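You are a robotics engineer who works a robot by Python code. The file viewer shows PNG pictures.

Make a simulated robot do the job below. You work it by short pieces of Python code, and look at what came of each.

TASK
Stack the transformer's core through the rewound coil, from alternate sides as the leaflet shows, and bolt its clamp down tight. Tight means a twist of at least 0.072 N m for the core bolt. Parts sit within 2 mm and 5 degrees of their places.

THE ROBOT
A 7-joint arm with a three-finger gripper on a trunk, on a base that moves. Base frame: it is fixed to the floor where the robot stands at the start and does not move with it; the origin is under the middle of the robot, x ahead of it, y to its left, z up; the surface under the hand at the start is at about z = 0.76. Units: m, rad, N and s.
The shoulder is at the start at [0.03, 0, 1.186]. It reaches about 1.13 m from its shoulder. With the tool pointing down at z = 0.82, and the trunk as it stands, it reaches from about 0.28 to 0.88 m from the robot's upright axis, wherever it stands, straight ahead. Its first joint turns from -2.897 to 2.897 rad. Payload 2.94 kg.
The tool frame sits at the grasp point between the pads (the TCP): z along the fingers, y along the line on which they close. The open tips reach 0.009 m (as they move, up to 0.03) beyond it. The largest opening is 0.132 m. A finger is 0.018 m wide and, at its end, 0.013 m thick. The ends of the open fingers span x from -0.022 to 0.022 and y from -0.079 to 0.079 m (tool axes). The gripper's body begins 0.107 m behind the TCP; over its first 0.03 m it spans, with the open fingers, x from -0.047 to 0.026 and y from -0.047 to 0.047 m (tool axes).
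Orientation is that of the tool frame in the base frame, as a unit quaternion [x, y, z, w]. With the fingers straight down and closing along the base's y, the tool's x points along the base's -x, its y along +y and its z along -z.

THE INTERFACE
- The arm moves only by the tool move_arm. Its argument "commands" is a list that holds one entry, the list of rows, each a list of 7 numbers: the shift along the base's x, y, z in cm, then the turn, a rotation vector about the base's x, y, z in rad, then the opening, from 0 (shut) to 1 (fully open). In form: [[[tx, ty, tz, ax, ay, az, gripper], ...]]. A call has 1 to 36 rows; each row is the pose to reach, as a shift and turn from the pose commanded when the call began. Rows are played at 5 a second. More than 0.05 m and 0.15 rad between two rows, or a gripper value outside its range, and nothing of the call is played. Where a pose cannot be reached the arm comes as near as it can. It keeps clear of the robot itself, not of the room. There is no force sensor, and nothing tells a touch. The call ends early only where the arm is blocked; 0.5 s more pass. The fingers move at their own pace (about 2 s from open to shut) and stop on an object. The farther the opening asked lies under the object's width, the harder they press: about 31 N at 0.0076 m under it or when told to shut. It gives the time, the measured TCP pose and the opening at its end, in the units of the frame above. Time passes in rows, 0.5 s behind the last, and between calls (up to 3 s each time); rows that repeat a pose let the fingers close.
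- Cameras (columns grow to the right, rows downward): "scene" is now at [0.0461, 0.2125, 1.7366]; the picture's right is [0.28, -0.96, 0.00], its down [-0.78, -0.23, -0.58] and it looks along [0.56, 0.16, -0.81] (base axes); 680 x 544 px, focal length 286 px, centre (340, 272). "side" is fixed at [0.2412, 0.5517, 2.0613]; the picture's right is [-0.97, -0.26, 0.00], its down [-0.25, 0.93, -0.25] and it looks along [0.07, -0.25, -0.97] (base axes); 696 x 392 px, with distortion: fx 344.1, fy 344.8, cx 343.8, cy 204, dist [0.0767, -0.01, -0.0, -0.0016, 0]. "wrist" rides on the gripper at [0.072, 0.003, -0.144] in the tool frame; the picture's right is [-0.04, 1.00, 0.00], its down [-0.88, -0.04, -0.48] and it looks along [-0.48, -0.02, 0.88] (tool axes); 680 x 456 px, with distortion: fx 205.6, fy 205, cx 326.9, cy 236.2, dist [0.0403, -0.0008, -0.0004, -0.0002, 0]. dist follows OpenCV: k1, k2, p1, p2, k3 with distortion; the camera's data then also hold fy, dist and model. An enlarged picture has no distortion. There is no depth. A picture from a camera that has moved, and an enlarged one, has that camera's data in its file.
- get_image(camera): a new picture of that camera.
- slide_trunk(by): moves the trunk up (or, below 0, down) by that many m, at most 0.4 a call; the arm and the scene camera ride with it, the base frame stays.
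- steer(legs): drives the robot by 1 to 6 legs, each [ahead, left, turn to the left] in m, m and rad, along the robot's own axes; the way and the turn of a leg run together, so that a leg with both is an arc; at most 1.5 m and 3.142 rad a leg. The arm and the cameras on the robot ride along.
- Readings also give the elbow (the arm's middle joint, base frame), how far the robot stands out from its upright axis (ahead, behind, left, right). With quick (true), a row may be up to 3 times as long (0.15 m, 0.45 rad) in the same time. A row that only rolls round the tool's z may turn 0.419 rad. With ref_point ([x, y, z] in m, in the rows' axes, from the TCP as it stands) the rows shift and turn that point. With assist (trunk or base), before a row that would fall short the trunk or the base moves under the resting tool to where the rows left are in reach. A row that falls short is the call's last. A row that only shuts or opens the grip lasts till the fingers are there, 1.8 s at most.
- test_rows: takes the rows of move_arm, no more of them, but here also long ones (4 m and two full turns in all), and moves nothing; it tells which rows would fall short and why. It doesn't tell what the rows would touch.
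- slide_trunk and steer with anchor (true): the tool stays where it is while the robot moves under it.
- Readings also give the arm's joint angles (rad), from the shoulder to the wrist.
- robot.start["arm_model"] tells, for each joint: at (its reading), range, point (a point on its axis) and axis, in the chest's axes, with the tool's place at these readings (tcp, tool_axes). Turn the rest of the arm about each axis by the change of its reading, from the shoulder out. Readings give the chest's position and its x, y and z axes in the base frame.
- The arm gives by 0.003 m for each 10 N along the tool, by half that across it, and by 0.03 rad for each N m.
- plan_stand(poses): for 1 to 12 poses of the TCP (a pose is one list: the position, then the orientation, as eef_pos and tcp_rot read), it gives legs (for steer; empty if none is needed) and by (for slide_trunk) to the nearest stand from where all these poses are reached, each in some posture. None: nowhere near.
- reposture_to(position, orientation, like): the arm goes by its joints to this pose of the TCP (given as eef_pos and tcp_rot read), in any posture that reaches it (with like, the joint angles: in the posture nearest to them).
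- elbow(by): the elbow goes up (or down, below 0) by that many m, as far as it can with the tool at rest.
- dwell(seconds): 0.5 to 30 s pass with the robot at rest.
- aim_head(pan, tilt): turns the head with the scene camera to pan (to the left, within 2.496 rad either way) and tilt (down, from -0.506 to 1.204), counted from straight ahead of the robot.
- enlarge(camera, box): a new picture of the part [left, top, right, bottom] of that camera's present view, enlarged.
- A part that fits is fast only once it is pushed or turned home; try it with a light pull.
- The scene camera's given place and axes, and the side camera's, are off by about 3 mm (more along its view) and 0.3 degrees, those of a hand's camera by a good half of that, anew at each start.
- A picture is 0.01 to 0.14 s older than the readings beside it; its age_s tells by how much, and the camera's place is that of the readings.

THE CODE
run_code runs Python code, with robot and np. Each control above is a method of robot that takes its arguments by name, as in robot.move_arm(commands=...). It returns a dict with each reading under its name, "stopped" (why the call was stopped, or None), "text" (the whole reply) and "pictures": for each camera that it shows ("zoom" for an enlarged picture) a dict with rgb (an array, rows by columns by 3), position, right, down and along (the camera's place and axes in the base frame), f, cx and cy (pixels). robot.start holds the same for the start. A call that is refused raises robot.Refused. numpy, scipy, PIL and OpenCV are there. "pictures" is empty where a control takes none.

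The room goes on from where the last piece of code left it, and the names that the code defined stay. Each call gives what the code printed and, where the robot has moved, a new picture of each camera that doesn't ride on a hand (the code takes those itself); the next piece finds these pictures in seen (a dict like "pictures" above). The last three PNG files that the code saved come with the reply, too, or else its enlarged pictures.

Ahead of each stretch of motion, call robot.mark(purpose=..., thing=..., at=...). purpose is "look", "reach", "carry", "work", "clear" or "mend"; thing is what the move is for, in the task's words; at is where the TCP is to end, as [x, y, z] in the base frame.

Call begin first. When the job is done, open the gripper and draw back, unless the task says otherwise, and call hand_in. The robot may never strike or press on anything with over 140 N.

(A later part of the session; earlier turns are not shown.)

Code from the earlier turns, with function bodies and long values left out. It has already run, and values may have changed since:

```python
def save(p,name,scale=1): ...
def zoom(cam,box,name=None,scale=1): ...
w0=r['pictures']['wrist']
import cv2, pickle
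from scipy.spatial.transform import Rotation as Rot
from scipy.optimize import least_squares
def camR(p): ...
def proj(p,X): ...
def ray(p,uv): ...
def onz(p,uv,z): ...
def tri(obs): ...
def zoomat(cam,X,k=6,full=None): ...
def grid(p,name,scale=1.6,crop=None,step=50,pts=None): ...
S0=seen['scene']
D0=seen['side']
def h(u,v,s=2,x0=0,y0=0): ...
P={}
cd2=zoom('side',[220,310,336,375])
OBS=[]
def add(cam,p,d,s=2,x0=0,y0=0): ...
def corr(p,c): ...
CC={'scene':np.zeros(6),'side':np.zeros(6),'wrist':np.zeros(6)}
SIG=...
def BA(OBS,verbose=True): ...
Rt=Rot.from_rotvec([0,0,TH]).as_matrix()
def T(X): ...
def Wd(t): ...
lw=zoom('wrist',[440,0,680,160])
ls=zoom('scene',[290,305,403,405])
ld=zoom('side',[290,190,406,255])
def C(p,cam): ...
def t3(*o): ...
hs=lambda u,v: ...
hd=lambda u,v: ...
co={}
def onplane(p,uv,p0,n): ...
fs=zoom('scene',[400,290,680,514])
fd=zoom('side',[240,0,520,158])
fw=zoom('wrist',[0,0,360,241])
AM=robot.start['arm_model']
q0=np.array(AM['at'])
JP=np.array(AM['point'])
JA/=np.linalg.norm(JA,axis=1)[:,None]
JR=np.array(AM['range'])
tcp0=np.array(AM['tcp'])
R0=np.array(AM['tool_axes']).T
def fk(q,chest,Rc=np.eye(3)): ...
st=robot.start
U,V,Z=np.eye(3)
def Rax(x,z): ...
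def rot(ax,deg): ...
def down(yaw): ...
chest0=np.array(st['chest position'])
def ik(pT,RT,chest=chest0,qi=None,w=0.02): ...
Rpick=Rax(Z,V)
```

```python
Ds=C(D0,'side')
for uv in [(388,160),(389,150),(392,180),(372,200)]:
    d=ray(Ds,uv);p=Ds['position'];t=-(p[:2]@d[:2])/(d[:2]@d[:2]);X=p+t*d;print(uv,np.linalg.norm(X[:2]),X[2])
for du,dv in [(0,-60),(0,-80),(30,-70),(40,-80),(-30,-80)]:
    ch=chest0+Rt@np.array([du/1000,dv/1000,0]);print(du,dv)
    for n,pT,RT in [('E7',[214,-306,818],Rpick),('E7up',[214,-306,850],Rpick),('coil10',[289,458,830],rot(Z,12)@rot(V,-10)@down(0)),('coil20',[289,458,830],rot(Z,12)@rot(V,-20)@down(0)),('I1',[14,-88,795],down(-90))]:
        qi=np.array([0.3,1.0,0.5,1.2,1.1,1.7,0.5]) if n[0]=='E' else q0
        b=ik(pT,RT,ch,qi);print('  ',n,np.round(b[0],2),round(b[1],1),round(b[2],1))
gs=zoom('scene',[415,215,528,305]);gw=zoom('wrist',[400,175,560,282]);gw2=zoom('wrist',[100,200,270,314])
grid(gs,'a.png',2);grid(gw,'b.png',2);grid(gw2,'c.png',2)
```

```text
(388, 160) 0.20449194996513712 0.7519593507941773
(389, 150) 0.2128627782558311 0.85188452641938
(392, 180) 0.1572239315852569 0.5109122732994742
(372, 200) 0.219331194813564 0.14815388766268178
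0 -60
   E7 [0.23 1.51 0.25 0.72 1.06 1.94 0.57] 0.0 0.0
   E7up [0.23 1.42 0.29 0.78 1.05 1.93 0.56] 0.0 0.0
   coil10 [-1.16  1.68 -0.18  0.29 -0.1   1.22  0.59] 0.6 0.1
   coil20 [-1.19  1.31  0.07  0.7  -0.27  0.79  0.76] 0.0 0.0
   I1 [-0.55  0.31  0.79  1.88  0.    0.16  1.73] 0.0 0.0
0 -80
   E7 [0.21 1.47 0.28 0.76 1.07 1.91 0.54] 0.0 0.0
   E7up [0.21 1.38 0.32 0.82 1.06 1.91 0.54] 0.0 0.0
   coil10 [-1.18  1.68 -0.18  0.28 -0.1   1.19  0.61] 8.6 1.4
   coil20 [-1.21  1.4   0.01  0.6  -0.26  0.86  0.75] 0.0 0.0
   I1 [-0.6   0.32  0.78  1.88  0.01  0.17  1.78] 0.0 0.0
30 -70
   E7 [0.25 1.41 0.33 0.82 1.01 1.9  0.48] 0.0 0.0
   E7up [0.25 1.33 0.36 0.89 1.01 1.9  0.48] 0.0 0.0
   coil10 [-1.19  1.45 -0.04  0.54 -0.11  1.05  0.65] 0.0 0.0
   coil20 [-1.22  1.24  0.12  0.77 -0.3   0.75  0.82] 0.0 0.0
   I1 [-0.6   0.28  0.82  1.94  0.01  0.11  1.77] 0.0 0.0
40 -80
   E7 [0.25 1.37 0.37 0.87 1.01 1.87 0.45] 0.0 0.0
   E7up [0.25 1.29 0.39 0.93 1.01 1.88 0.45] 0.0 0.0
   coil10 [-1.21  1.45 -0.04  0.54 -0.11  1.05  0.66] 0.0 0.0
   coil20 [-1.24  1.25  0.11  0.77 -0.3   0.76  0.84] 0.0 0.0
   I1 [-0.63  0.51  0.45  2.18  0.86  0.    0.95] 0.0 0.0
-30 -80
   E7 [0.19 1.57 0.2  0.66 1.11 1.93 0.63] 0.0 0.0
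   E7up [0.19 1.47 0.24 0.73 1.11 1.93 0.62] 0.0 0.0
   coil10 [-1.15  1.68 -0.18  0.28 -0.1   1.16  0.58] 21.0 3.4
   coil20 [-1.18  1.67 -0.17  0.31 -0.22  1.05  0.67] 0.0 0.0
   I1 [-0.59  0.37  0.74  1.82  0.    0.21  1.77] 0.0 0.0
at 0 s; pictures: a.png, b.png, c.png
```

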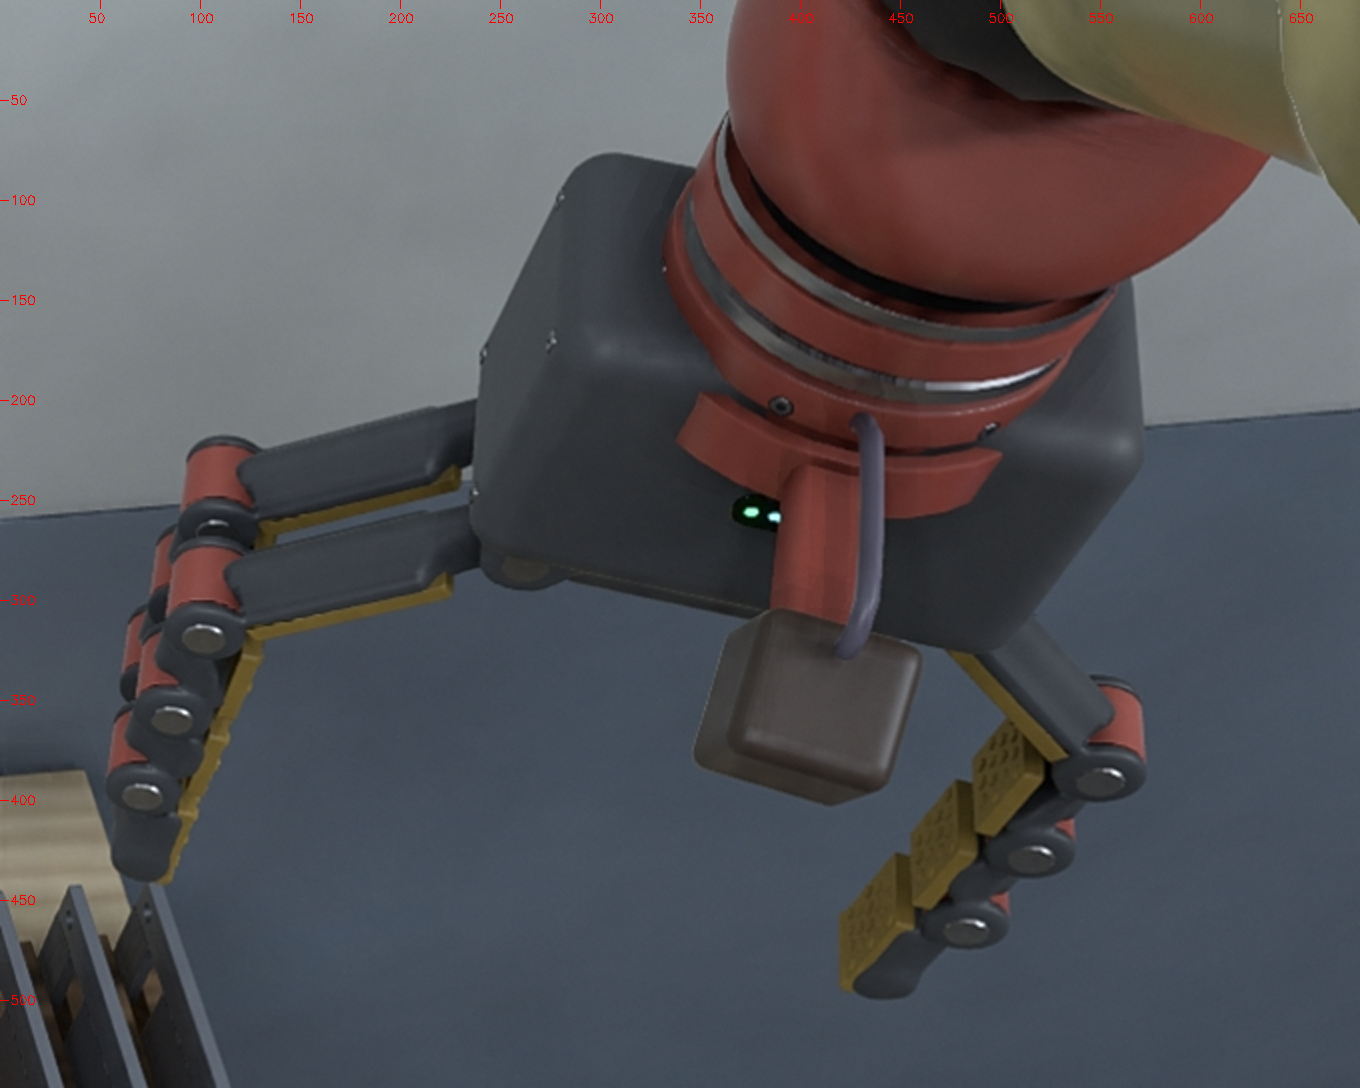

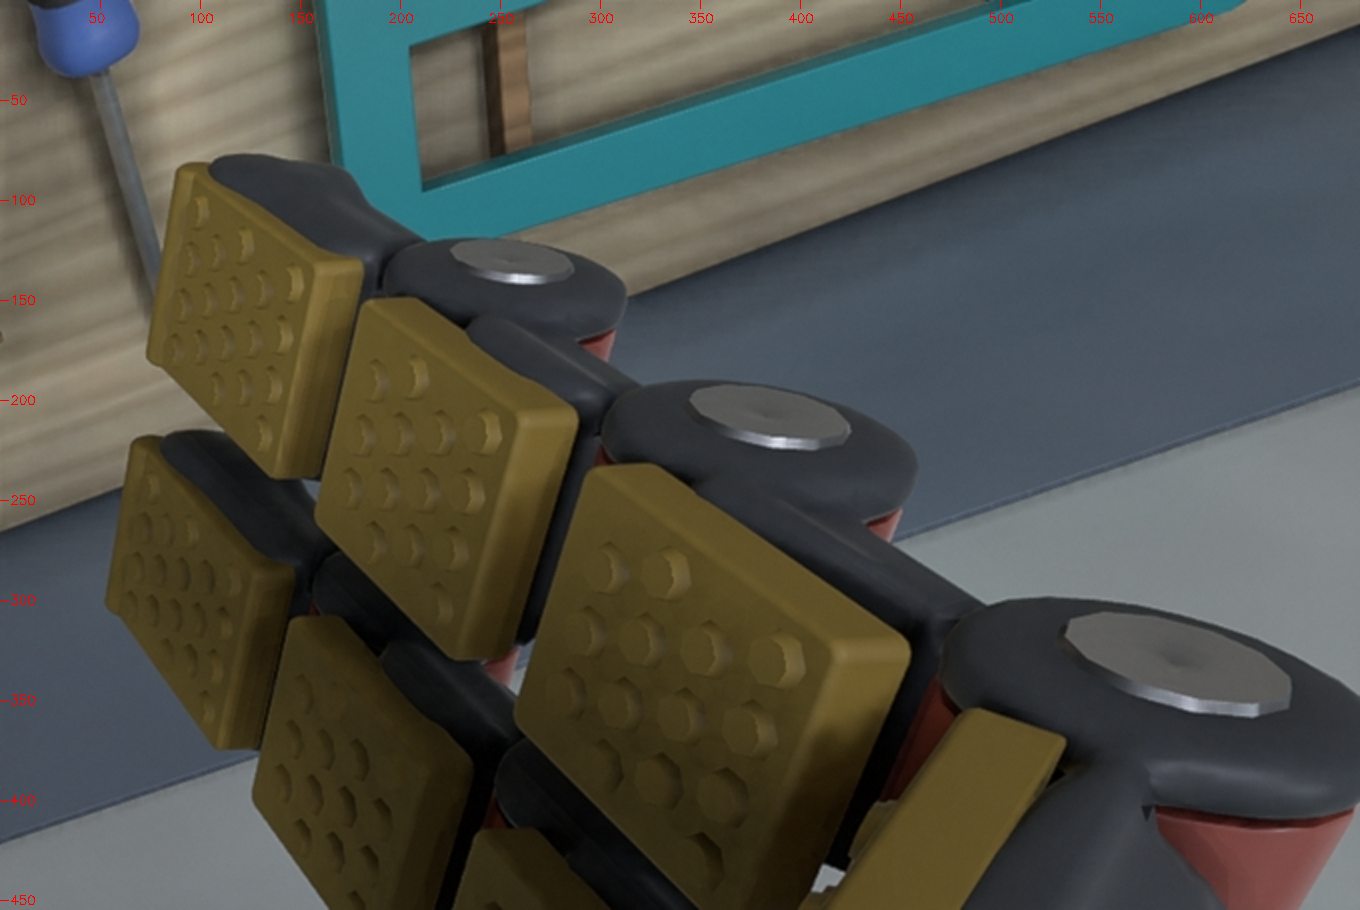

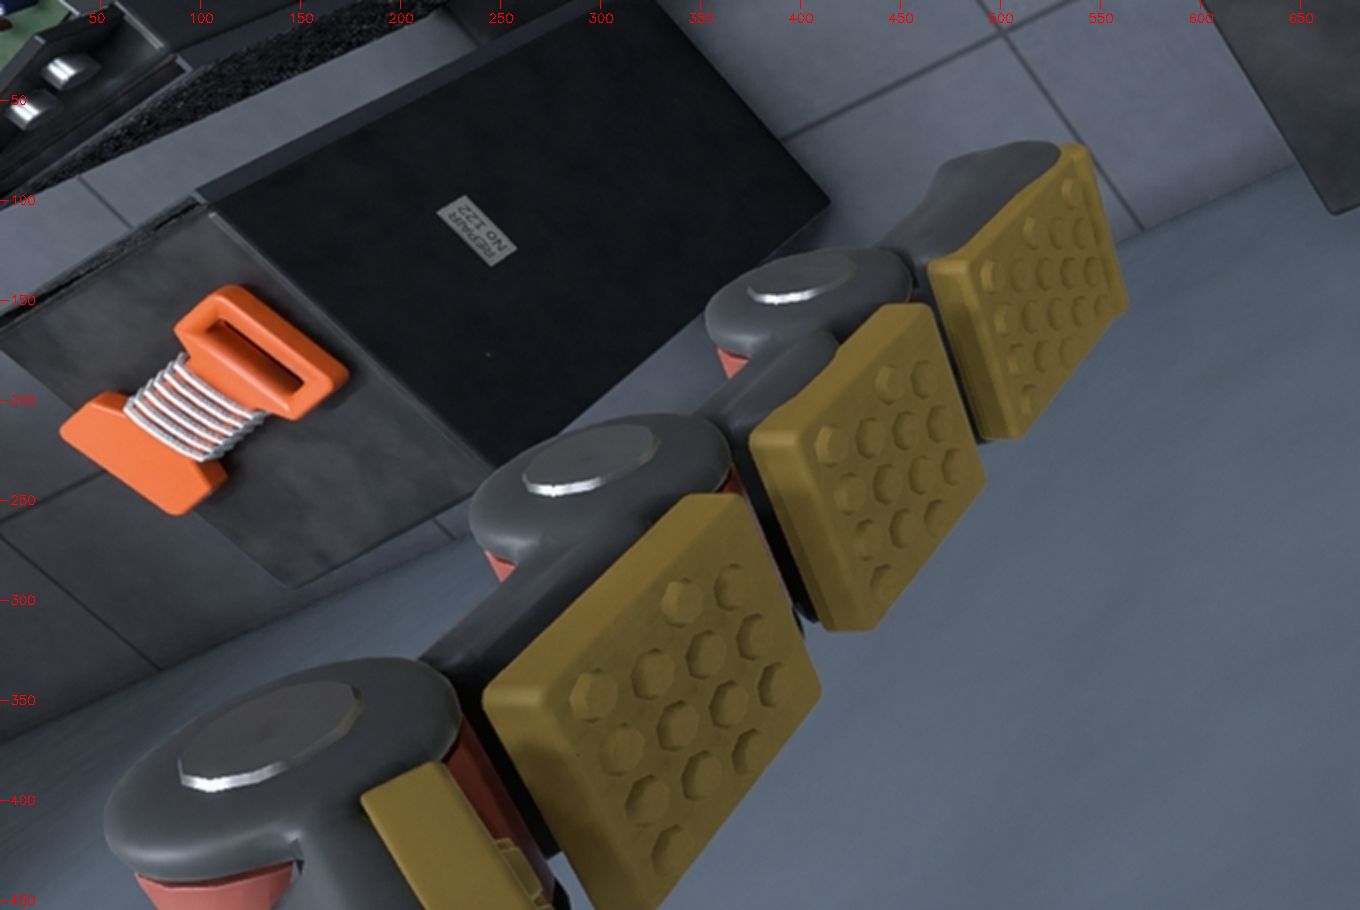

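```python
def quatR(q): return Rot.from_quat(q).as_matrix()
Rtool0=quatR(st['tcp_rot']);ptool0=np.array(st['eef_pos'])
print('cam in tool',(w0['position']-ptool0)@Rtool0,'\n',camR(w0)@Rtool0)
CAMP=np.array([0.072,0.003,-0.144])
def tool_of(X): return ((X-w0['position'])@Rtool0+CAMP)*1000
GS,GW,GW2=C(gs,'scene'),C(gw,'wrist'),C(gw2,'wrist')
for n,a,b,Wp in [('pin1',(204,636),(1177,660),GW),('pin2',(172,717),(770,413),GW),('pin3',(141,794),(512,258),GW),('tip',(172,881),(180,166),GW),('tpin1',(1103,780),(268,732),GW2),('tpin2',(1034,857),(590,456),GW2),('tpin3',(969,929),(801,275),GW2),('ttip',(842,987),(1085,147),GW2)]:
    X,res=tri([(GS,h(*a)),(Wp,h(*b))]);print(n,np.round(tool_of(X),1),np.round(res*1000,2))
for n,Wp,uv,x in [('f1 tip +',GW,(180,166),22),('f1 tip -',GW,(147,356),4),('f2 tip +',GW,(132,440),-4),('f2 tip -',GW,(105,603),-22),('th tip +',GW2,(1086,147),9),('th tip -',GW2,(1129,305),-9),('f1 pad3 top',GW,(318,262),22),('f1 pad1 top',GW,(835,645),22),('th pad3 top',GW2,(968,264),9),('th pad1 top',GW2,(543,688),9)]:
    X=onplane(Wp,h(*uv),w0['position']+Rtool0@(np.array([x/1000,0,0])-CAMP),Rtool0[:,0]);print(n,np.round(tool_of(X),1))
for n,uv,x in [('palm top L',(540,215),0),('palm corner',(570,355),26),('palm corner R',(1140,455),26),('palm low L',(472,530),26),('palm low R',(990,650),26)]:
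    X=onplane(GS,h(*uv),w0['position']+Rtool0@(np.array([x/1000,0,0])-CAMP),Rtool0[:,0]);print(n,np.round(tool_of(X),1))
```

```text
cam in tool [ 0.0738  0.0016 -0.1434] 
 [[-0.0431  0.9991 -0.0009]
 [-0.8784 -0.0384 -0.4764]
 [-0.476  -0.0197  0.8793]]
pin1 [ 24.8  79.9 -77.5] [0.59 0.59]
pin2 [ 24.9  79.3 -51.7] [0.66 0.66]
pin3 [ 24.9  78.8 -25.7] [0.6 0.6]
tip [24.  65.9  1.5] [0.36 0.36]
tpin1 [ 12.1 -79.8 -77.4] [0.6 0.6]
tpin2 [ 12.6 -78.5 -52.2] [0.63 0.63]
tpin3 [ 13.4 -77.1 -27.8] [0.55 0.55]
ttip [ 11.5 -65.5   1.7] [0.13 0.13]
f1 tip + [22.  68.8  8.8]
f1 tip - [ 4.  68.5  8.3]
f2 tip + [-4.  67.8  6.9]
f2 tip - [-22.   67.8   6.9]
th tip + [  9.  -68.2   7.8]
th tip - [ -9.  -68.1   7.9]
f1 pad3 top [ 22.   69.9 -15.8]
f1 pad1 top [ 22.   70.8 -70.2]
th pad3 top [  9.  -69.1 -17.2]
th pad1 top [  9.  -70.9 -70.1]
palm top L [  -0.    51.8 -174.3]
palm corner [  26.    44.4 -169.8]
palm corner R [  26.   -41.9 -173.4]
palm low L [  26.    45.5 -123.7]
palm low R [  26.   -41.3 -121.4]
at 0 s; pictures: none, as the robot has not moved
```

```python
from scipy.spatial.transform import Slerp
CMD={'p':np.array([0.4962,0.0430,1.1453]),'R':Rot.from_quat([0,1,0,0]).as_matrix(),'g':132.}
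LAST={'r':st};LOG=[]
def curT(): return T(CMD['p']),Rt.T@CMD['R']
def W(p=None,R=None,g=None,v=45,r=20,w=0.14,hold=0): return dict(p=p,R=R,g=g,v=v,r=r,w=w,hold=hold)
def plan(wps,acc=0.4):
    p,R=curT();g=CMD['g'];Ps=[p];Rs=[R];Gs=[g];seg=[]
    for k in wps:
        p=np.array(k['p'],float) if k['p'] is not None else p;R=k['R'] if k['R'] is not None else R;g=k['g'] if k['g'] is not None else g
        Ps.append(p);Rs.append(R);Gs.append(g)
    n=len(wps);N=200
    def at(i,t):
        dr=Rot.from_matrix(Rs[i+1]@Rs[i].T).as_rotvec();return Ps[i]+(Ps[i+1]-Ps[i])*t,Rot.from_rotvec(dr*t).as_matrix()@Rs[i]
    Ln=[max(np.linalg.norm(Ps[i+1]-Ps[i]),Rot.from_matrix(Rs[i+1]@Rs[i].T).magnitude()*200,1e-6) for i in range(n)]
    cut=[(0,0)]+[(min(wps[i]['r']/Ln[i],.5),min(wps[i]['r']/Ln[i+1],.5)) for i in range(n-1)]+[(0,0)]
    S=[]
    mix=lambda a,b,t:(a[0]+(b[0]-a[0])*t,Rot.from_rotvec(Rot.from_matrix(b[1]@a[1].T).as_rotvec()*t).as_matrix()@a[1])
    for i in range(n):
        for t in np.linspace(cut[i][1],1-cut[i+1][0],60): S.append((*at(i,t),Gs[i]+(Gs[i+1]-Gs[i])*min(1,t*1.4),wps[i]['v'],wps[i]['w']))
        if i<n-1 and cut[i+1][0]>0:
            a=at(i,1-cut[i+1][0]);b=(Ps[i+1],Rs[i+1]);c=at(i+1,cut[i+1][1])
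            for t in np.linspace(0,1,30)[1:-1]:
                j=i if t<.5 else i+1
                S.append((*mix(mix(a,b,t),mix(b,c,t),t),Gs[i+1],wps[j]['v'],wps[j]['w']))
    m=len(S);dp=np.array([np.linalg.norm(S[i+1][0]-S[i][0]) for i in range(m-1)]);da=np.array([Rot.from_matrix(S[i+1][1]@S[i][1].T).magnitude() for i in range(m-1)])
    ds=np.maximum(np.maximum(dp/47,da/0.143),1e-9)
    vmax=np.array([min(1,ds[i]/max(dp[i]/S[i+1][3],da[i]/S[i+1][4],1e-12)) for i in range(m-1)])
    vv=np.concatenate([[0],np.minimum(vmax[:-1],vmax[1:]),[0]])
    for i in range(m-1): vv[i+1]=min(vv[i+1],np.sqrt(vv[i]**2+2*acc*ds[i]))
    for i in range(m-2,-1,-1): vv[i]=min(vv[i],np.sqrt(vv[i+1]**2+2*acc*ds[i]))
    tt=np.concatenate([[0],np.cumsum(2*ds/np.maximum(vv[:-1]+vv[1:],1e-6)*(ds>2e-9))])
    K=max(1,int(np.ceil(tt[-1]-0.15*(tt[-1]<6))));out=[]
    for t in np.arange(1,K+1)/K*tt[-1]:
        i=min(max(np.searchsorted(tt,t)-1,0),m-2);f=0 if tt[i+1]==tt[i] else min(1,(t-tt[i])/(tt[i+1]-tt[i]))
        p,R=mix(S[i][:2],S[i+1][:2],f);out.append((p,R,S[i+1][2]))
    out[-1]=(Ps[-1],Rs[-1],Gs[-1])
    return out+[out[-1]]*wps[-1]['hold']
def rows_of(poses):
    return [[*((Wd(p)-CMD['p'])*100),*Rot.from_matrix(Rt@R@CMD['R'].T).as_rotvec(),float(np.clip(g/132,0,1))] for p,R,g in poses]
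def report(r):
    LAST['r']=r;e=T(r['eef_pos']);p,R=curT();dr=Rot.from_matrix(Rt.T@quatR(r['tcp_rot'])@R.T).as_rotvec()
    LOG.append((p,R,CMD['g'],e,dr,r['width'],r['joint angles']))
    print(f"t={r['time_s']:.1f} cmd {np.round(p,2)} err {np.round(e-p,1)} rot {np.round(np.degrees(dr),2)} w={r['width']*1000:.1f}/{CMD['g']:.1f} q={np.round(r['joint angles'],2)} stop={r['stopped']}")
def check(poses):
    idx=np.unique(np.linspace(0,len(poses)-1,min(36,len(poses))).round().astype(int))
    return robot.test_rows(commands=[[list(map(float,x)) for x in rows_of([poses[i] for i in idx])]])
def play(poses,**kw):
    n=len(poses);k=int(np.ceil(n/36));r=None
    for part in np.array_split(np.arange(n),k):
        ch=[poses[i] for i in part]
        r=robot.move_arm(commands=[[list(map(float,x)) for x in rows_of(ch)]],**kw)
        CMD['p']=Wd(ch[-1][0]);CMD['R']=Rt@ch[-1][1];CMD['g']=ch[-1][2]
        report(r)
        if r['stopped']: print(r['text']);raise RuntimeError('stopped')
    return r
def mark(purpose,thing,pT): robot.mark(purpose=purpose,thing=thing,at=[float(x) for x in Wd(pT)])
coilC=np.mean([T(co[k]) for k in ('tFR','tFL','tNR','tNL')],0);e=T(co['tFR'])-T(co['tNR'])+T(co['tFL'])-T(co['tNL']);coilYaw=np.degrees(np.arctan2(e[1],e[0]));print(coilC,coilYaw)
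Rcoil=rot(Z,coilYaw)@rot(V,-8)@down(0);print(Rcoil)
pre=coilC+[0,0,0]-Rcoil[:,2]*65
wp=[W([230,150,1130],rot(Z,0)@rot(V,-8)@down(0),100,r=120),W([265,440,1000],Rcoil,80,r=60),W(pre,Rcoil,75)]
ps=plan(wp);print(len(ps));r=check(ps);print(r.keys());print(r['text'])
q=q0
for p,R,g in ps[::2]+[(pre+Rcoil[:,2]*58,Rcoil,0)]:
    q,e1,e2=ik(p,R,chest0,q);pts=T(fk(q,chest0)[2]);print(np.round(p),np.round(q,2),round(e1,1),np.round(pts[3]),np.round(pts[5]))
```

```text
[288.7115 458.1027 829.6399] 12.213108568261148
[[-0.9679 -0.2115  0.136 ]
 [-0.2095  0.9774  0.0294]
 [-0.1392  0.     -0.9903]]
21
dict_keys(['stopped', 'text', 'every row is in reach', 'pictures'])
every row is in reach
[  77. -221. 1145.] [-0.11 -0.02  0.33  1.86 -0.    0.97  0.1 ] 0.0 [-275. -122. 1610.] [  76. -221. 1413.]
[ 104. -156. 1142.] [-0.26 -0.    0.33  1.84 -0.    0.95  0.18] 0.0 [-265. -108. 1608.] [  97. -155. 1410.]
[ 138.  -74. 1139.] [-0.43  0.05  0.33  1.79 -0.01  0.92  0.28] 0.0 [-243.  -88. 1602.] [ 122.  -72. 1407.]
[ 171.    8. 1136.] [-0.58  0.13  0.32  1.7  -0.03  0.91  0.36] 0.0 [-214.  -62. 1592.] [ 148.   10. 1403.]
[ 204.   90. 1130.] [-0.71  0.24  0.3   1.58 -0.05  0.92  0.42] 0.0 [-182.  -28. 1575.] [ 173.   91. 1396.]
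[ 228.  174. 1112.] [-0.83  0.37  0.28  1.45 -0.07  0.92  0.46] 0.0 [-150.   13. 1549.] [ 192.  173. 1378.]
[ 243.  256. 1082.] [-0.93  0.52  0.25  1.31 -0.07  0.94  0.5 ] 0.0 [-121.   58. 1513.] [ 206.  253. 1348.]
[ 253.  337. 1046.] [-1.01  0.68  0.22  1.15 -0.08  0.97  0.53] 0.0 [ -97.  107. 1466.] [ 216.  332. 1312.]
[ 263.  415. 1006.] [-1.08  0.89  0.15  0.95 -0.08  1.03  0.54] 0.0 [ -76.  156. 1403.] [ 226.  408. 1272.]
[275. 451. 930.] [-1.11  1.09  0.12  0.79 -0.08  1.02  0.54] 0.0 [ -57.  185. 1331.] [ 238.  443. 1195.]
[280. 456. 894.] [-1.11  1.16  0.12  0.74 -0.08  1.    0.55] 0.0 [ -50.  191. 1301.] [ 243.  448. 1159.]
[288. 458. 837.] [-1.1   1.28  0.1   0.66 -0.08  0.98  0.54] 0.0 [ -41.  196. 1252.] [ 251.  450. 1102.]
at 0 s; pictures: scene, side
```

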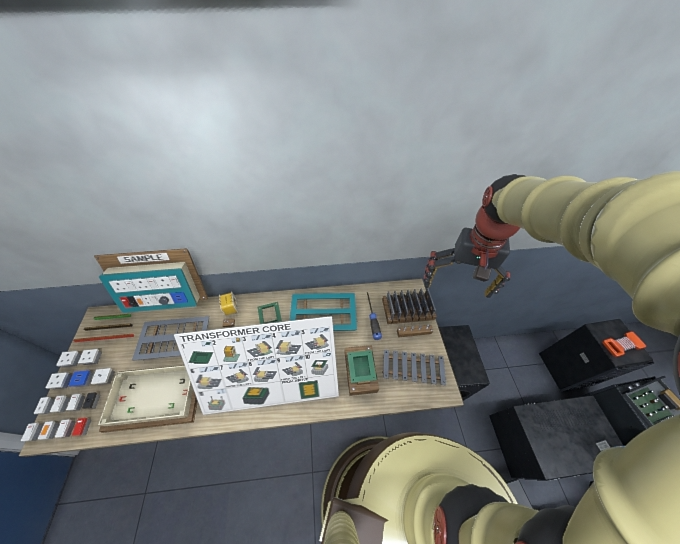

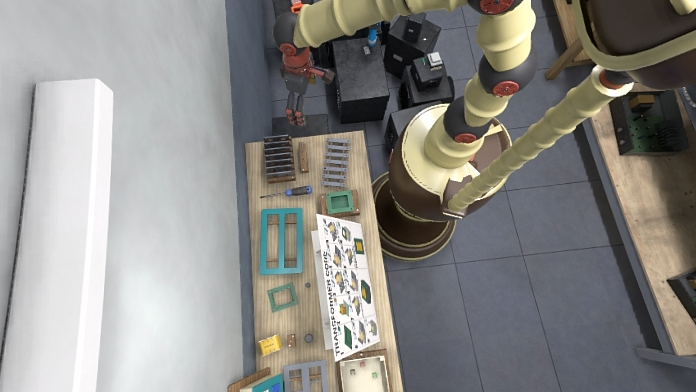

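```python
vb=T(onz(C(cd2,'side'),h(365,838,3,180,60),0.775));print('sample foot',vb)
print('sample top',t3((S0,'scene',(187,249.5)),(D0,'side',(227.5,384))))
assert vb[1]>560
mark('reach','rewound coil',pre)
r=play(ps)
def wpic(): return robot.get_image(camera='wrist')['pictures']['wrist']
w1=wpic();save(w1,'a.png',1.6)
print(r['pictures'].keys(),r['chest position'])
```

```text
sample foot [300.2902 529.7443 775.    ]
sample top (array([ 351.9,  515.1, 1048.9]), array([3.03, 3.03]))
Traceback (most recent call last):
  File "code23", line 4, in <module>
    assert vb[1]>560
           ^^^^^^^^^
AssertionError
at 0 s; pictures: none, as the robot has not moved
```

```python
sa=zoom('scene',[140,240,253,330]);sb=zoom('side',[205,327,321,392])
grid(sa,'a.png',2);grid(sb,'b.png',2)
```

```text
at 0 s; pictures: a.png, b.png
```

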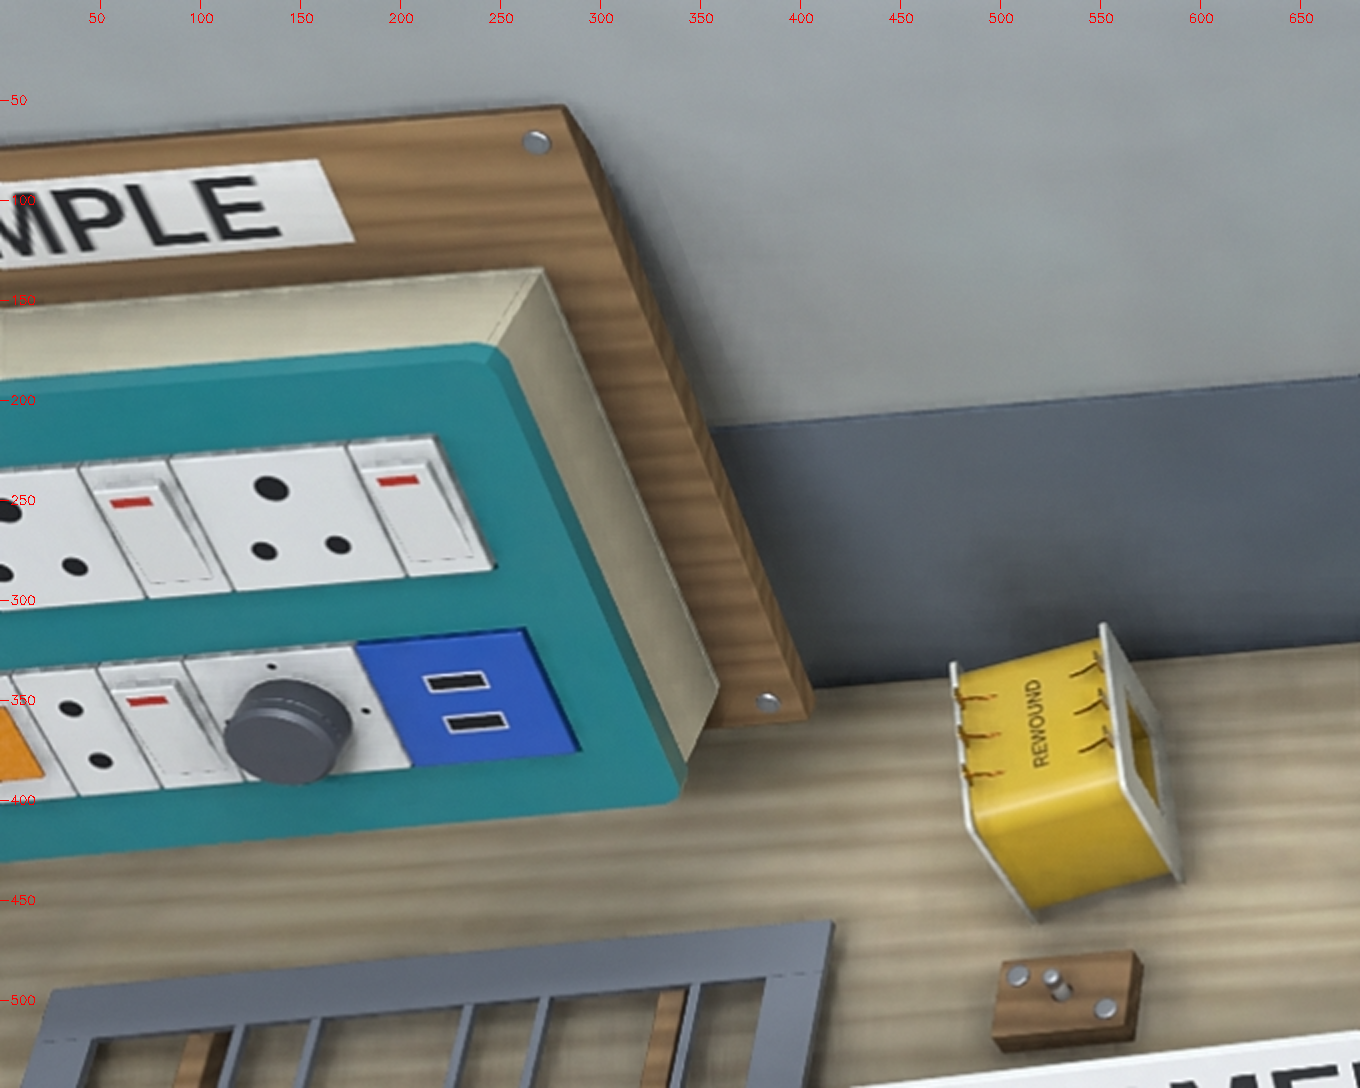

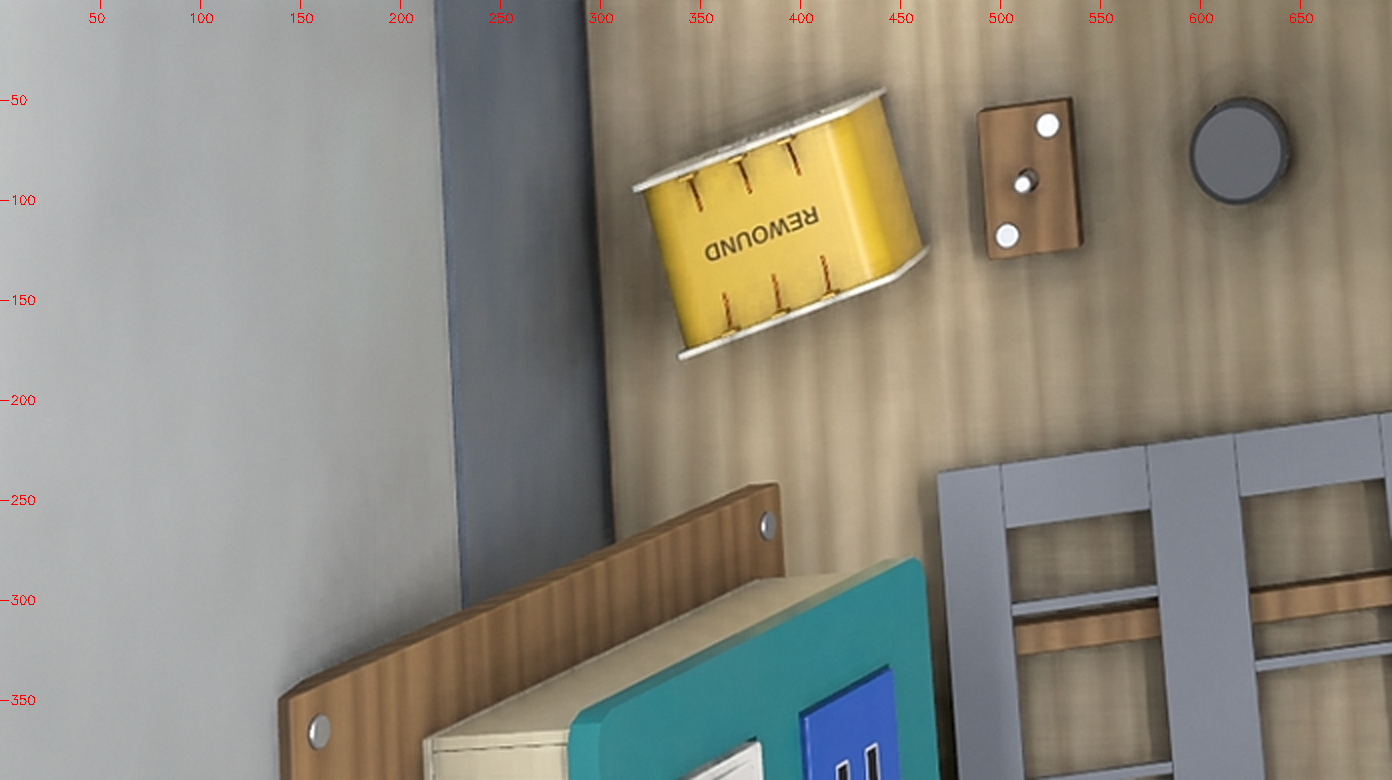

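```python
for n,a,b in [('nail top',(537,142),(319,731)),('nail bot',(768,702),(767,525)),('board top',(564,107),(291,700)),('board bot',(807,718),(778,485)),('box top',(543,267),(424,739)),('teal top',(496,366),(590,720)),('teal bot',(680,798),(920,562))]:
    print(n,t3((sa,'scene',h(*a)),(sb,'side',h(*b))))
```

```text
nail top (array([ 347.4,  526.9, 1043. ]), array([0.03, 0.03]))
nail bot (array([286.8, 527.1, 857.5]), array([0.06, 0.06]))
board top (array([ 351.1,  517.9, 1051.2]), array([0.72, 0.72]))
board bot (array([285.2, 518.9, 849.2]), array([0.2, 0.2]))
box top (array([ 335.2,  538.3, 1006.7]), array([0.03, 0.03]))
teal top (array([ 294.9,  537.4, 1016.6]), array([0.26, 0.26]))
teal bot (array([244.4, 537.3, 876.8]), array([0.31, 0.31]))
at 0 s; pictures: none, as the robot has not moved
```

```python
pre=coilC-Rcoil[:,2]*62
wp=[W([230,150,1130],rot(V,-8)@down(0),80,r=120),W([268,445,990],Rcoil,60,r=60),W(pre,Rcoil,60)]
ps=plan(wp)
mark('reach','rewound coil',pre)
r=play(ps)
def wpic(): return robot.get_image(camera='wrist')['pictures']['wrist']
w1=wpic();save(w1,'a.png',1.6)
print(r['pictures'].keys(),r['chest position'])
z1=zoom('wrist',[210,130,450,291]);grid(z1,'b.png',2)
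```

```text
t=5.5 cmd [280.28 456.28 891.04] err [-1.5 -1.8  1.1] rot [-0.16  0.1  -0.26] w=60.2/60.0 q=[-1.11  1.1   0.17  0.76 -0.08  0.98  0.55] stop=None
dict_keys([]) [0.0051, 0.0088, 1.1853]
at 6 s; pictures: scene, side, a.png, b.png
```

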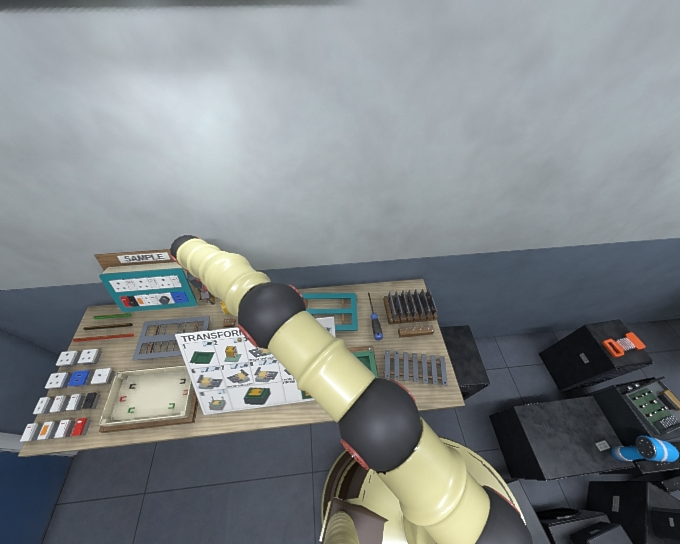

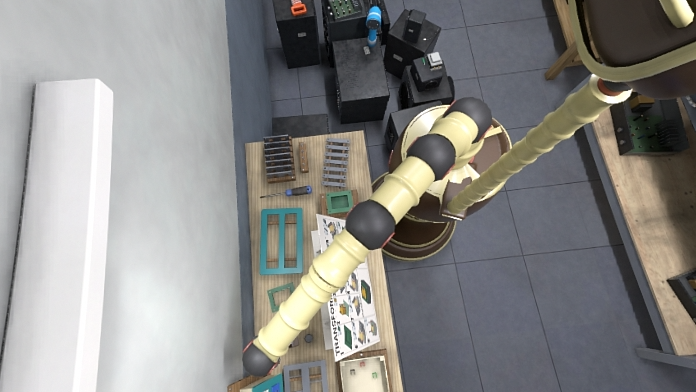

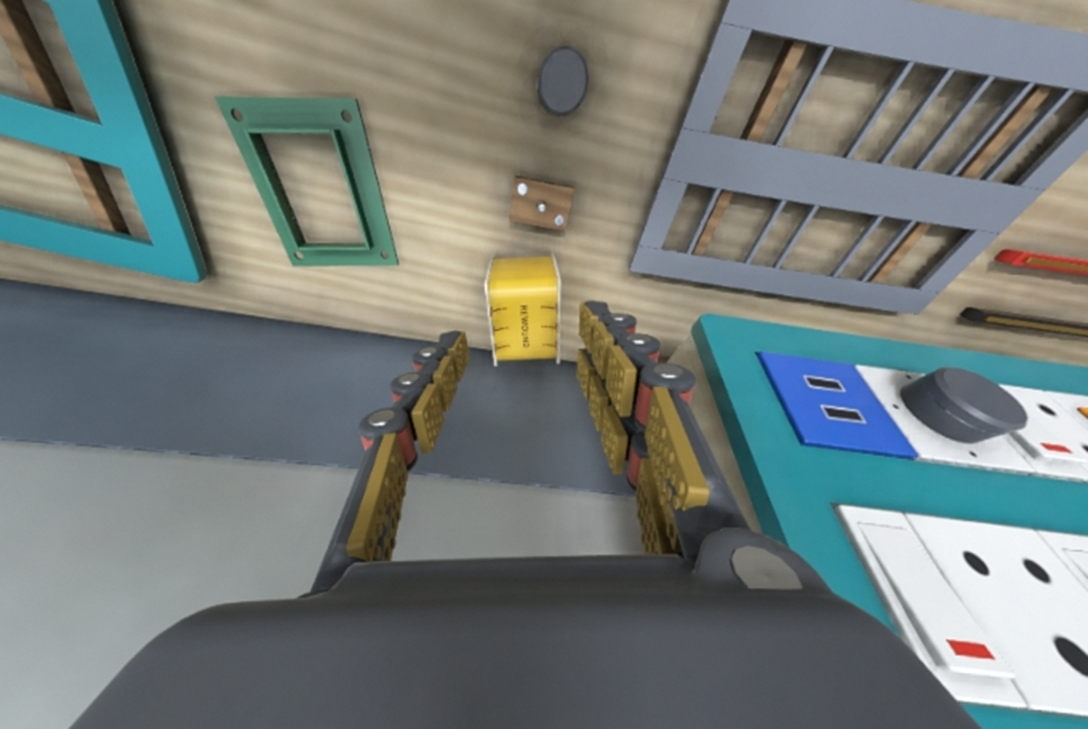

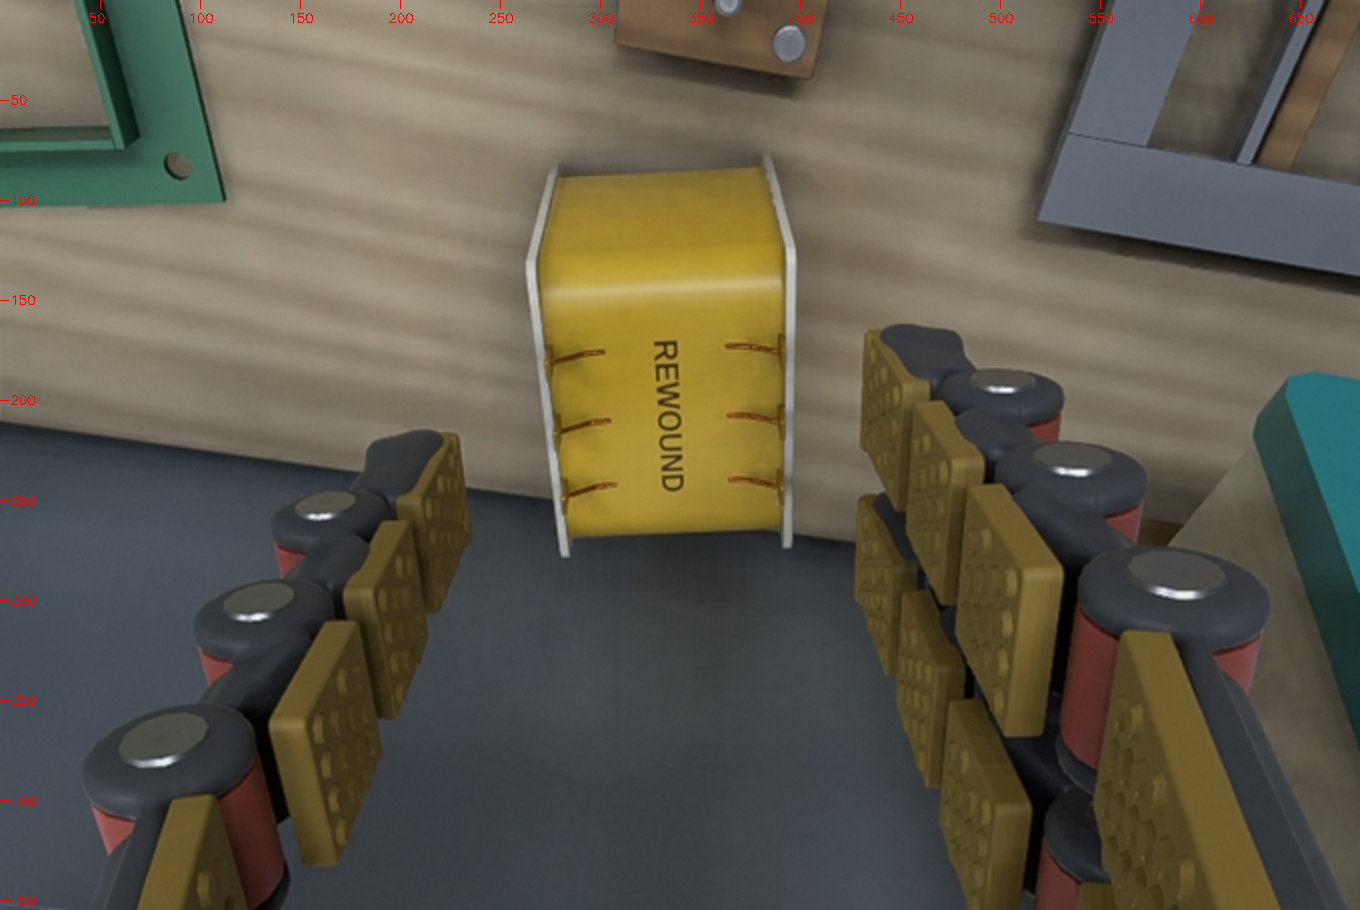

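```python
CAMLOG=[]
def camlog(p):
    r=LAST['r'];Rr=quatR(r['tcp_rot']);a=(p['position']-np.array(r['eef_pos']))@Rr*1000;CAMLOG.append((a,camR(p)@Rr,(p['position']-CMD['p'])@CMD['R']*1000,camR(p)@CMD['R']));return CAMLOG[-1]
print(camlog(w1))
print(LAST['r']['text'])
def mosaic(cam,pts_world=None,box=None,k=6,margin=6,full=None):
    "one undistorted large picture stitched from enlargements"
    full=full or robot.get_image(camera=cam)['pictures'][cam];H,Wi=full['rgb'].shape[:2]
    if box is None:
        uv=proj(C(full,cam),pts_world);box=[*(uv.min(0)-margin),*(uv.max(0)+margin)]
    l,t,r_,b=max(0,box[0]),max(0,box[1]),min(Wi,box[2]),min(H,box[3])
    tw,th=Wi/k,H/k;nx=max(1,int(np.ceil((r_-l-tw*.15)/(tw*.85))));ny=max(1,int(np.ceil((b-t-th*.15)/(th*.85))))
    xs=np.linspace(l+tw/2,r_-tw/2,nx) if nx>1 else [(l+r_)/2];ys=np.linspace(t+th/2,b-th/2,ny) if ny>1 else [(t+b)/2]
    tiles=[]
    for y in ys:
        for x in xs:
            x=min(max(x,tw/2),Wi-tw/2);y=min(max(y,th/2),H-th/2)
            tiles.append(zoom(cam,[int(round(x-tw/2)),int(round(y-th/2)),int(round(x+tw/2)),int(round(y+th/2))]))
    f=full['f']*k
    ext=np.array([[(-p['cx'])/p['f'],(-p['cy'])/p['f'],(p['rgb'].shape[1]-p['cx'])/p['f'],(p['rgb'].shape[0]-p['cy'])/p['f']] for p in tiles])*f
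    X0,Y0=np.floor(ext[:,:2].min(0));X1,Y1=np.ceil(ext[:,2:].max(0));sz=(int(X1-X0),int(Y1-Y0))
    acc=np.zeros((sz[1],sz[0],3));ws=np.zeros((sz[1],sz[0]))
    for p in tiles:
        s=f/p['f'];M=np.array([[s,0,-p['cx']*s-X0],[0,s,-p['cy']*s-Y0]]);hh,ww=p['rgb'].shape[:2]
        wt=np.minimum.outer(np.minimum(np.arange(hh),np.arange(hh)[::-1]),np.minimum(np.arange(ww),np.arange(ww)[::-1])).astype(np.float32)**2
        w_=cv2.warpAffine(wt,M,sz);acc+=cv2.warpAffine(p['rgb'].astype(np.float32),M,sz,flags=cv2.INTER_CUBIC,borderMode=cv2.BORDER_REPLICATE)*w_[...,None];ws+=w_
    out={k_:tiles[0][k_] for k_ in ('position','right','down','along')};out.update(f=f,cx=-X0,cy=-Y0,rgb=np.clip(acc/np.maximum(ws,1e-6)[...,None],0,255).astype(np.uint8),valid=ws>9)
    return out
m1=mosaic('wrist',box=[130,45,450,250]);print(m1['rgb'].shape)
grid(m1,'a.png',0.8,step=100)
```

```text
(array([  72.1156,    3.5502, -144.6499]), array([[-0.0424,  0.9991,  0.0001],
       [-0.8799, -0.0373, -0.4737],
       [-0.4733, -0.0201,  0.8807]]), array([  73.4807,    2.8801, -146.112 ]), array([[-0.0466,  0.9989,  0.0032],
       [-0.8808, -0.0396, -0.4718],
       [-0.4712, -0.0248,  0.8817]]))
time_s: 5.5
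eef_pos: [0.428, 0.7542, 0.8921]
tcp_rot: [-0.293, 0.954, 0.019, 0.066]
width: 0.0602
joint angles: [-1.107, 1.103, 0.169, 0.761, -0.082, 0.984, 0.552]
elbow: [0.2205, 0.3825, 1.312]
joints allow a turn about the tool's z of: [2.443, -3.491]
trunk travel left (down, up): [-0.25, 0.29]
robot x, y, heading: [0.0009, 0.0001, -0.001]
stands out: [0.463, 0.27, 0.807, 0.27]
chest position: [0.0051, 0.0088, 1.1853]
chest axes: [[1.0, 0.0, -0.0036], [0.0, 1.0, -0.007], [0.0036, 0.007, 1.0]]
head pan, tilt: [0.283, 0.944]
(1205, 1894, 3)
at 6 s; pictures: a.png
```

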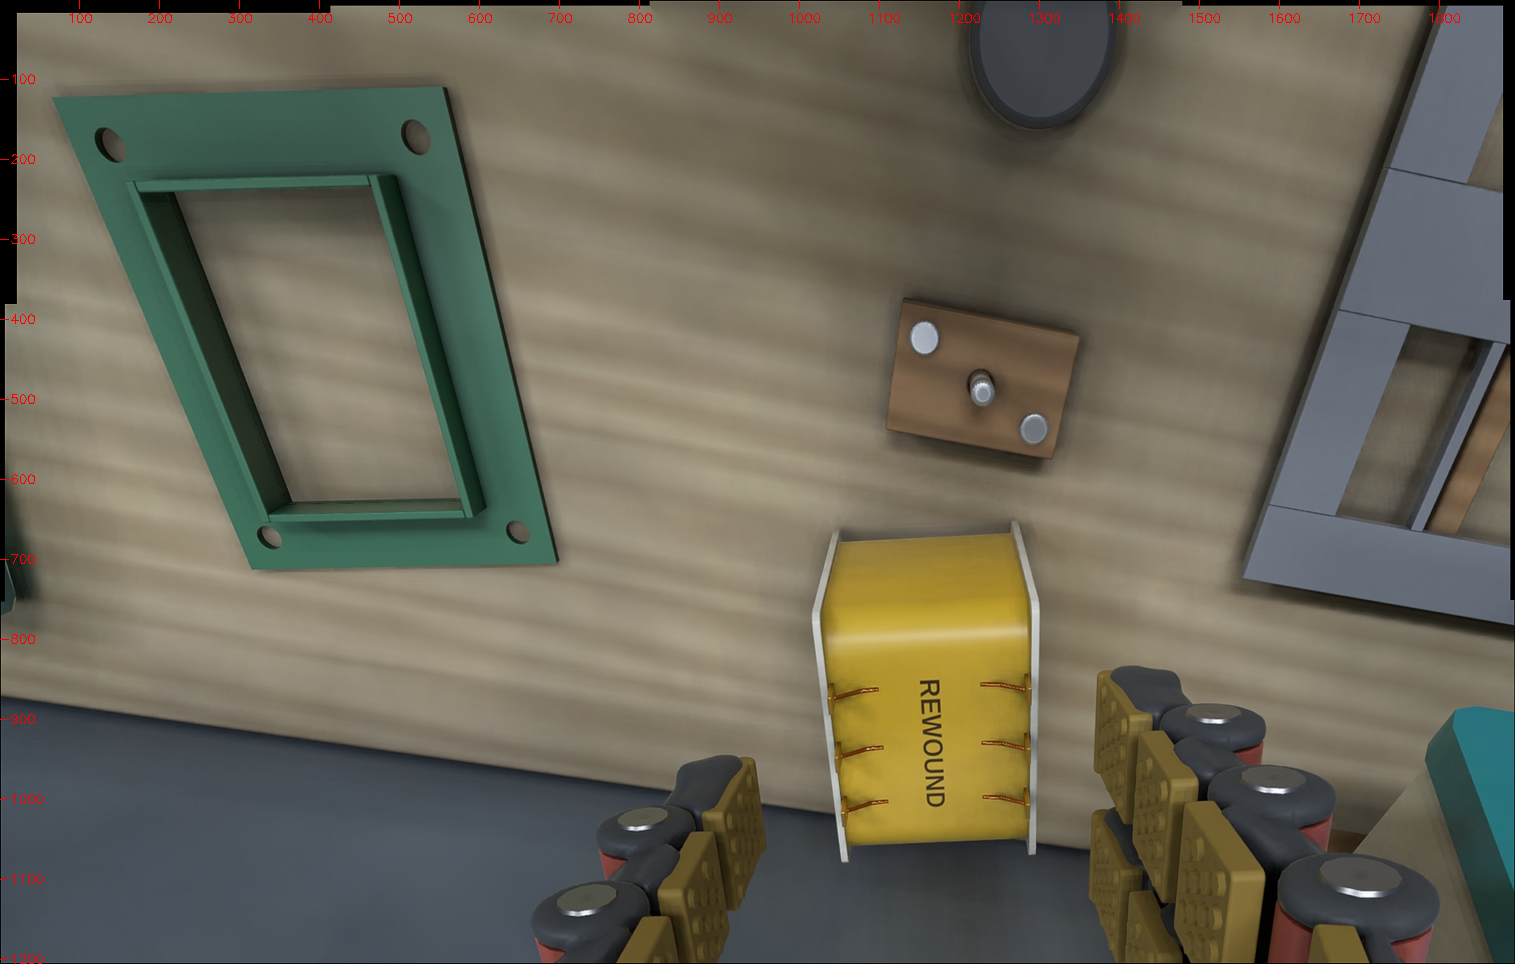

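```python
add('wrist',m1,{'kNR':(110,144),'kNL':(416,136),'kFR':(269,536),'kFL':(518,531),'pn1':(1034,428),'pn2':(924,338),'pin':(982,392),'kcFL':(557,562),'kcFR':(251,569),'kcNL':(444,87),'kcNR':(52,97),'coFR':(845,861),'coFL':(1032,853)},0.8)
OBS[:]=[o for o in OBS if not(o[0] in('coNR','coNL'))]
add('scene',sa,{'sn1':(537,142),'sn2':(768,702)});add('side',sb,{'sn1':(319,731),'sn2':(767,525)})
add('wrist',lw,{'lt':(1145,298)});add('scene',ls,{'lt':(521,127)});add('side',ld,{'lt':(321,285)})
def BA(OBS,verbose=True,dist=()):
    from collections import Counter
    cnt=Counter(o[0] for o in OBS);names=[n for n in cnt if cnt[n]>1]
    O=[o for o in OBS if o[0] in names]
    X0=np.array([P[n] if n in P else tri([(o[1],o[2]) for o in O if o[0]==n])[0] for n in names])
    cn=list(CC);groups={};stops=[]
    for o in O:
        key=(o[3],tuple(np.round(o[1]['position'],4)))
        if key not in stops: stops.append(key)
        g=groups.setdefault(id(o[1]),[o[1],o[3],[],[],stops.index(key)]);g[2].append(names.index(o[0]));g[3].append(o[2])
    ns=len(stops);SS={'wrist':np.array([.0008]*3+[.0015]*3),'scene':np.array([.0008]*3+[.0015]*3),'side':np.ones(6)*1e-7};n0=18+6*ns
    def f(x):
        c={n:x[6*i:6*i+6]*SIG[n] for i,n in enumerate(cn)};X=x[n0:].reshape(-1,3)/1000
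        r=[x[:n0]]
        for p,cam,idx,uv,si in groups.values():
            r.append((proj(corr(p,c[cam]+x[18+6*si:24+6*si]*SS[cam]),X[idx])-np.array(uv)).ravel()/0.5)
        r.append(np.array([(np.linalg.norm(X[names.index(a)]-X[names.index(b)])*1000-d)/0.1 for a,b,d in dist]))
        return np.concatenate(r)
    s=least_squares(f,np.concatenate([np.zeros(n0),X0.ravel()*1000]),loss='soft_l1',f_scale=2)
    for i,n in enumerate(cn): CC[n]=s.x[6*i:6*i+6]*SIG[n]
    for i,k in enumerate(stops): SC[k]=s.x[18+6*i:24+6*i]*SS[k[0]]
    X=s.x[n0:].reshape(-1,3)/1000
    if verbose:
        print('rms px',np.sqrt(np.mean(s.fun[n0:]**2))*.5,'max',np.abs(s.fun[n0:]).max()*.5);print({k:v*1000 for k,v in CC.items()});print([np.round(v*1000,1) for v in SC.values()])
    return dict(zip(names,X))
SC={}
def C(p,cam): return corr(p,CC[cam]+SC.get((cam,tuple(np.round(p['position'],4))),0))
P.update(BA(OBS))
for k in ['hFL','hFR','hNR','hNL','I1f','I1n','I7f','I7n','E1n','E1f','E6n','b1','b4','kFL','kFR','kNL','kNR','kcFL','kcFR','kcNL','kcNR','coFL','coFR','lt']: print(k,np.round(T(P[k]),1))
M1=C(m1,'wrist')
def toolX(p,X):
    "point in the tool frame (mm), by the camera's place on the hand"
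    return CAMT+((np.array(X)-p['position'])@camR(p).T)@CAMRT*1000
CAMT=np.array([72.5,2.8,-144.2]);CAMRT=Rot.from_matrix([CAMLOG[0][1],camR(w0)@Rtool0]).mean().as_matrix()
def onx(p,uv,x):
    d=camR(p)@ray(p,uv);d=d@CAMRT;return CAMT+d*(x-CAMT[0])/d[0]
for n,uv,x in [('f1 tip +',(864,333),22),('f1 tip -',(861,419),4),('f2 tip +',(858,497),-4),('f2 tip -',(855,573),-22),('th tip +',(459,436),9),('th tip -',(472,540),-9)]:
    print(n,np.round(onx(z1,h(*uv),x),1))
for n,uv in [('NR',(816,611)),('NL',(1035,606)),('FR',(845,861)),('FL',(1032,853))]:
    X=onz(M1,h(*uv,0.8),(P['coFL'][2]+P['coFR'][2])/2);print(n,np.round(T(X),1),np.round(toolX(M1,X),1))
```

```text
rms px 0.18153905618117777 max 1.2631285858893762
{'scene': array([-2.2124,  1.204 , -1.1643, -2.4736, -0.7382,  1.5641]), 'side': array([ 0.2392, -2.0933, -1.3173, -3.2567, -2.2038,  0.0638]), 'wrist': array([ 0.1065,  0.3989,  1.3012, -0.684 ,  0.6071,  0.0893])}
[array([-0.3,  0.2, -0. , -0.6, -0.2,  0.4]), array([ 0., -0.,  0., -0., -0.,  0.]), array([-0. ,  0. ,  0.6, -0.6,  1. , -0.7]), array([ 0.1,  0.2, -0.3,  0.1, -0.5,  0.8])]
hFL [ 40.1  31.7 826.8]
hFR [ 40.  -32.3 826.9]
hNR [-39.8 -32.3 826.9]
hNL [-39.8  31.7 826.9]
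I1f [ 53.3 -97.7 777.9]
I1n [-24.8 -80.6 777.8]
I7f [  13.4 -279.   778.2]
I7n [ -64.5 -261.9  778. ]
E1n [ 167.2 -140.1  833.6]
E1f [ 262.4 -140.2  833.3]
E6n [ 167.2 -264.9  833. ]
b1 [ 119.8 -173.1  811.4]
b4 [ 119.8 -256.9  811.4]
kFL [278.7 349.8 766.8]
kFR [290.4 287.1 766.8]
kNL [200.3 335.  766.9]
kNR [212.2 272.3 767. ]
kcFL [285.  359.2 766.7]
kcFR [299.9 280.7 766.8]
kcNL [191.3 341.5 766.6]
kcNR [206.1 262.9 766.8]
coFL [315.  487.1 826.7]
coFR [324.3 442.9 827.4]
lt [  79.2   83.4 1028.6]
f1 tip + [22.  31.5 32.9]
f1 tip - [ 4.  33.4 44.4]
f2 tip + [-4.  31.1 30. ]
f2 tip - [-22.   32.4  38.1]
th tip + [  9.  -32.   30.3]
th tip - [ -9.  -32.1  30. ]
NR [264.1 429.8 827.1] [ 29.1 -21.8  61.6]
NL [255.7 473.8 827.1] [28.2 23.1 61.6]
FR [324.5 442.9 827.1] [-32.2 -21.5  70. ]
FL [314.8 487.  827.1] [-31.9  23.7  69.8]
at 6 s; pictures: none, as the robot has not moved
```

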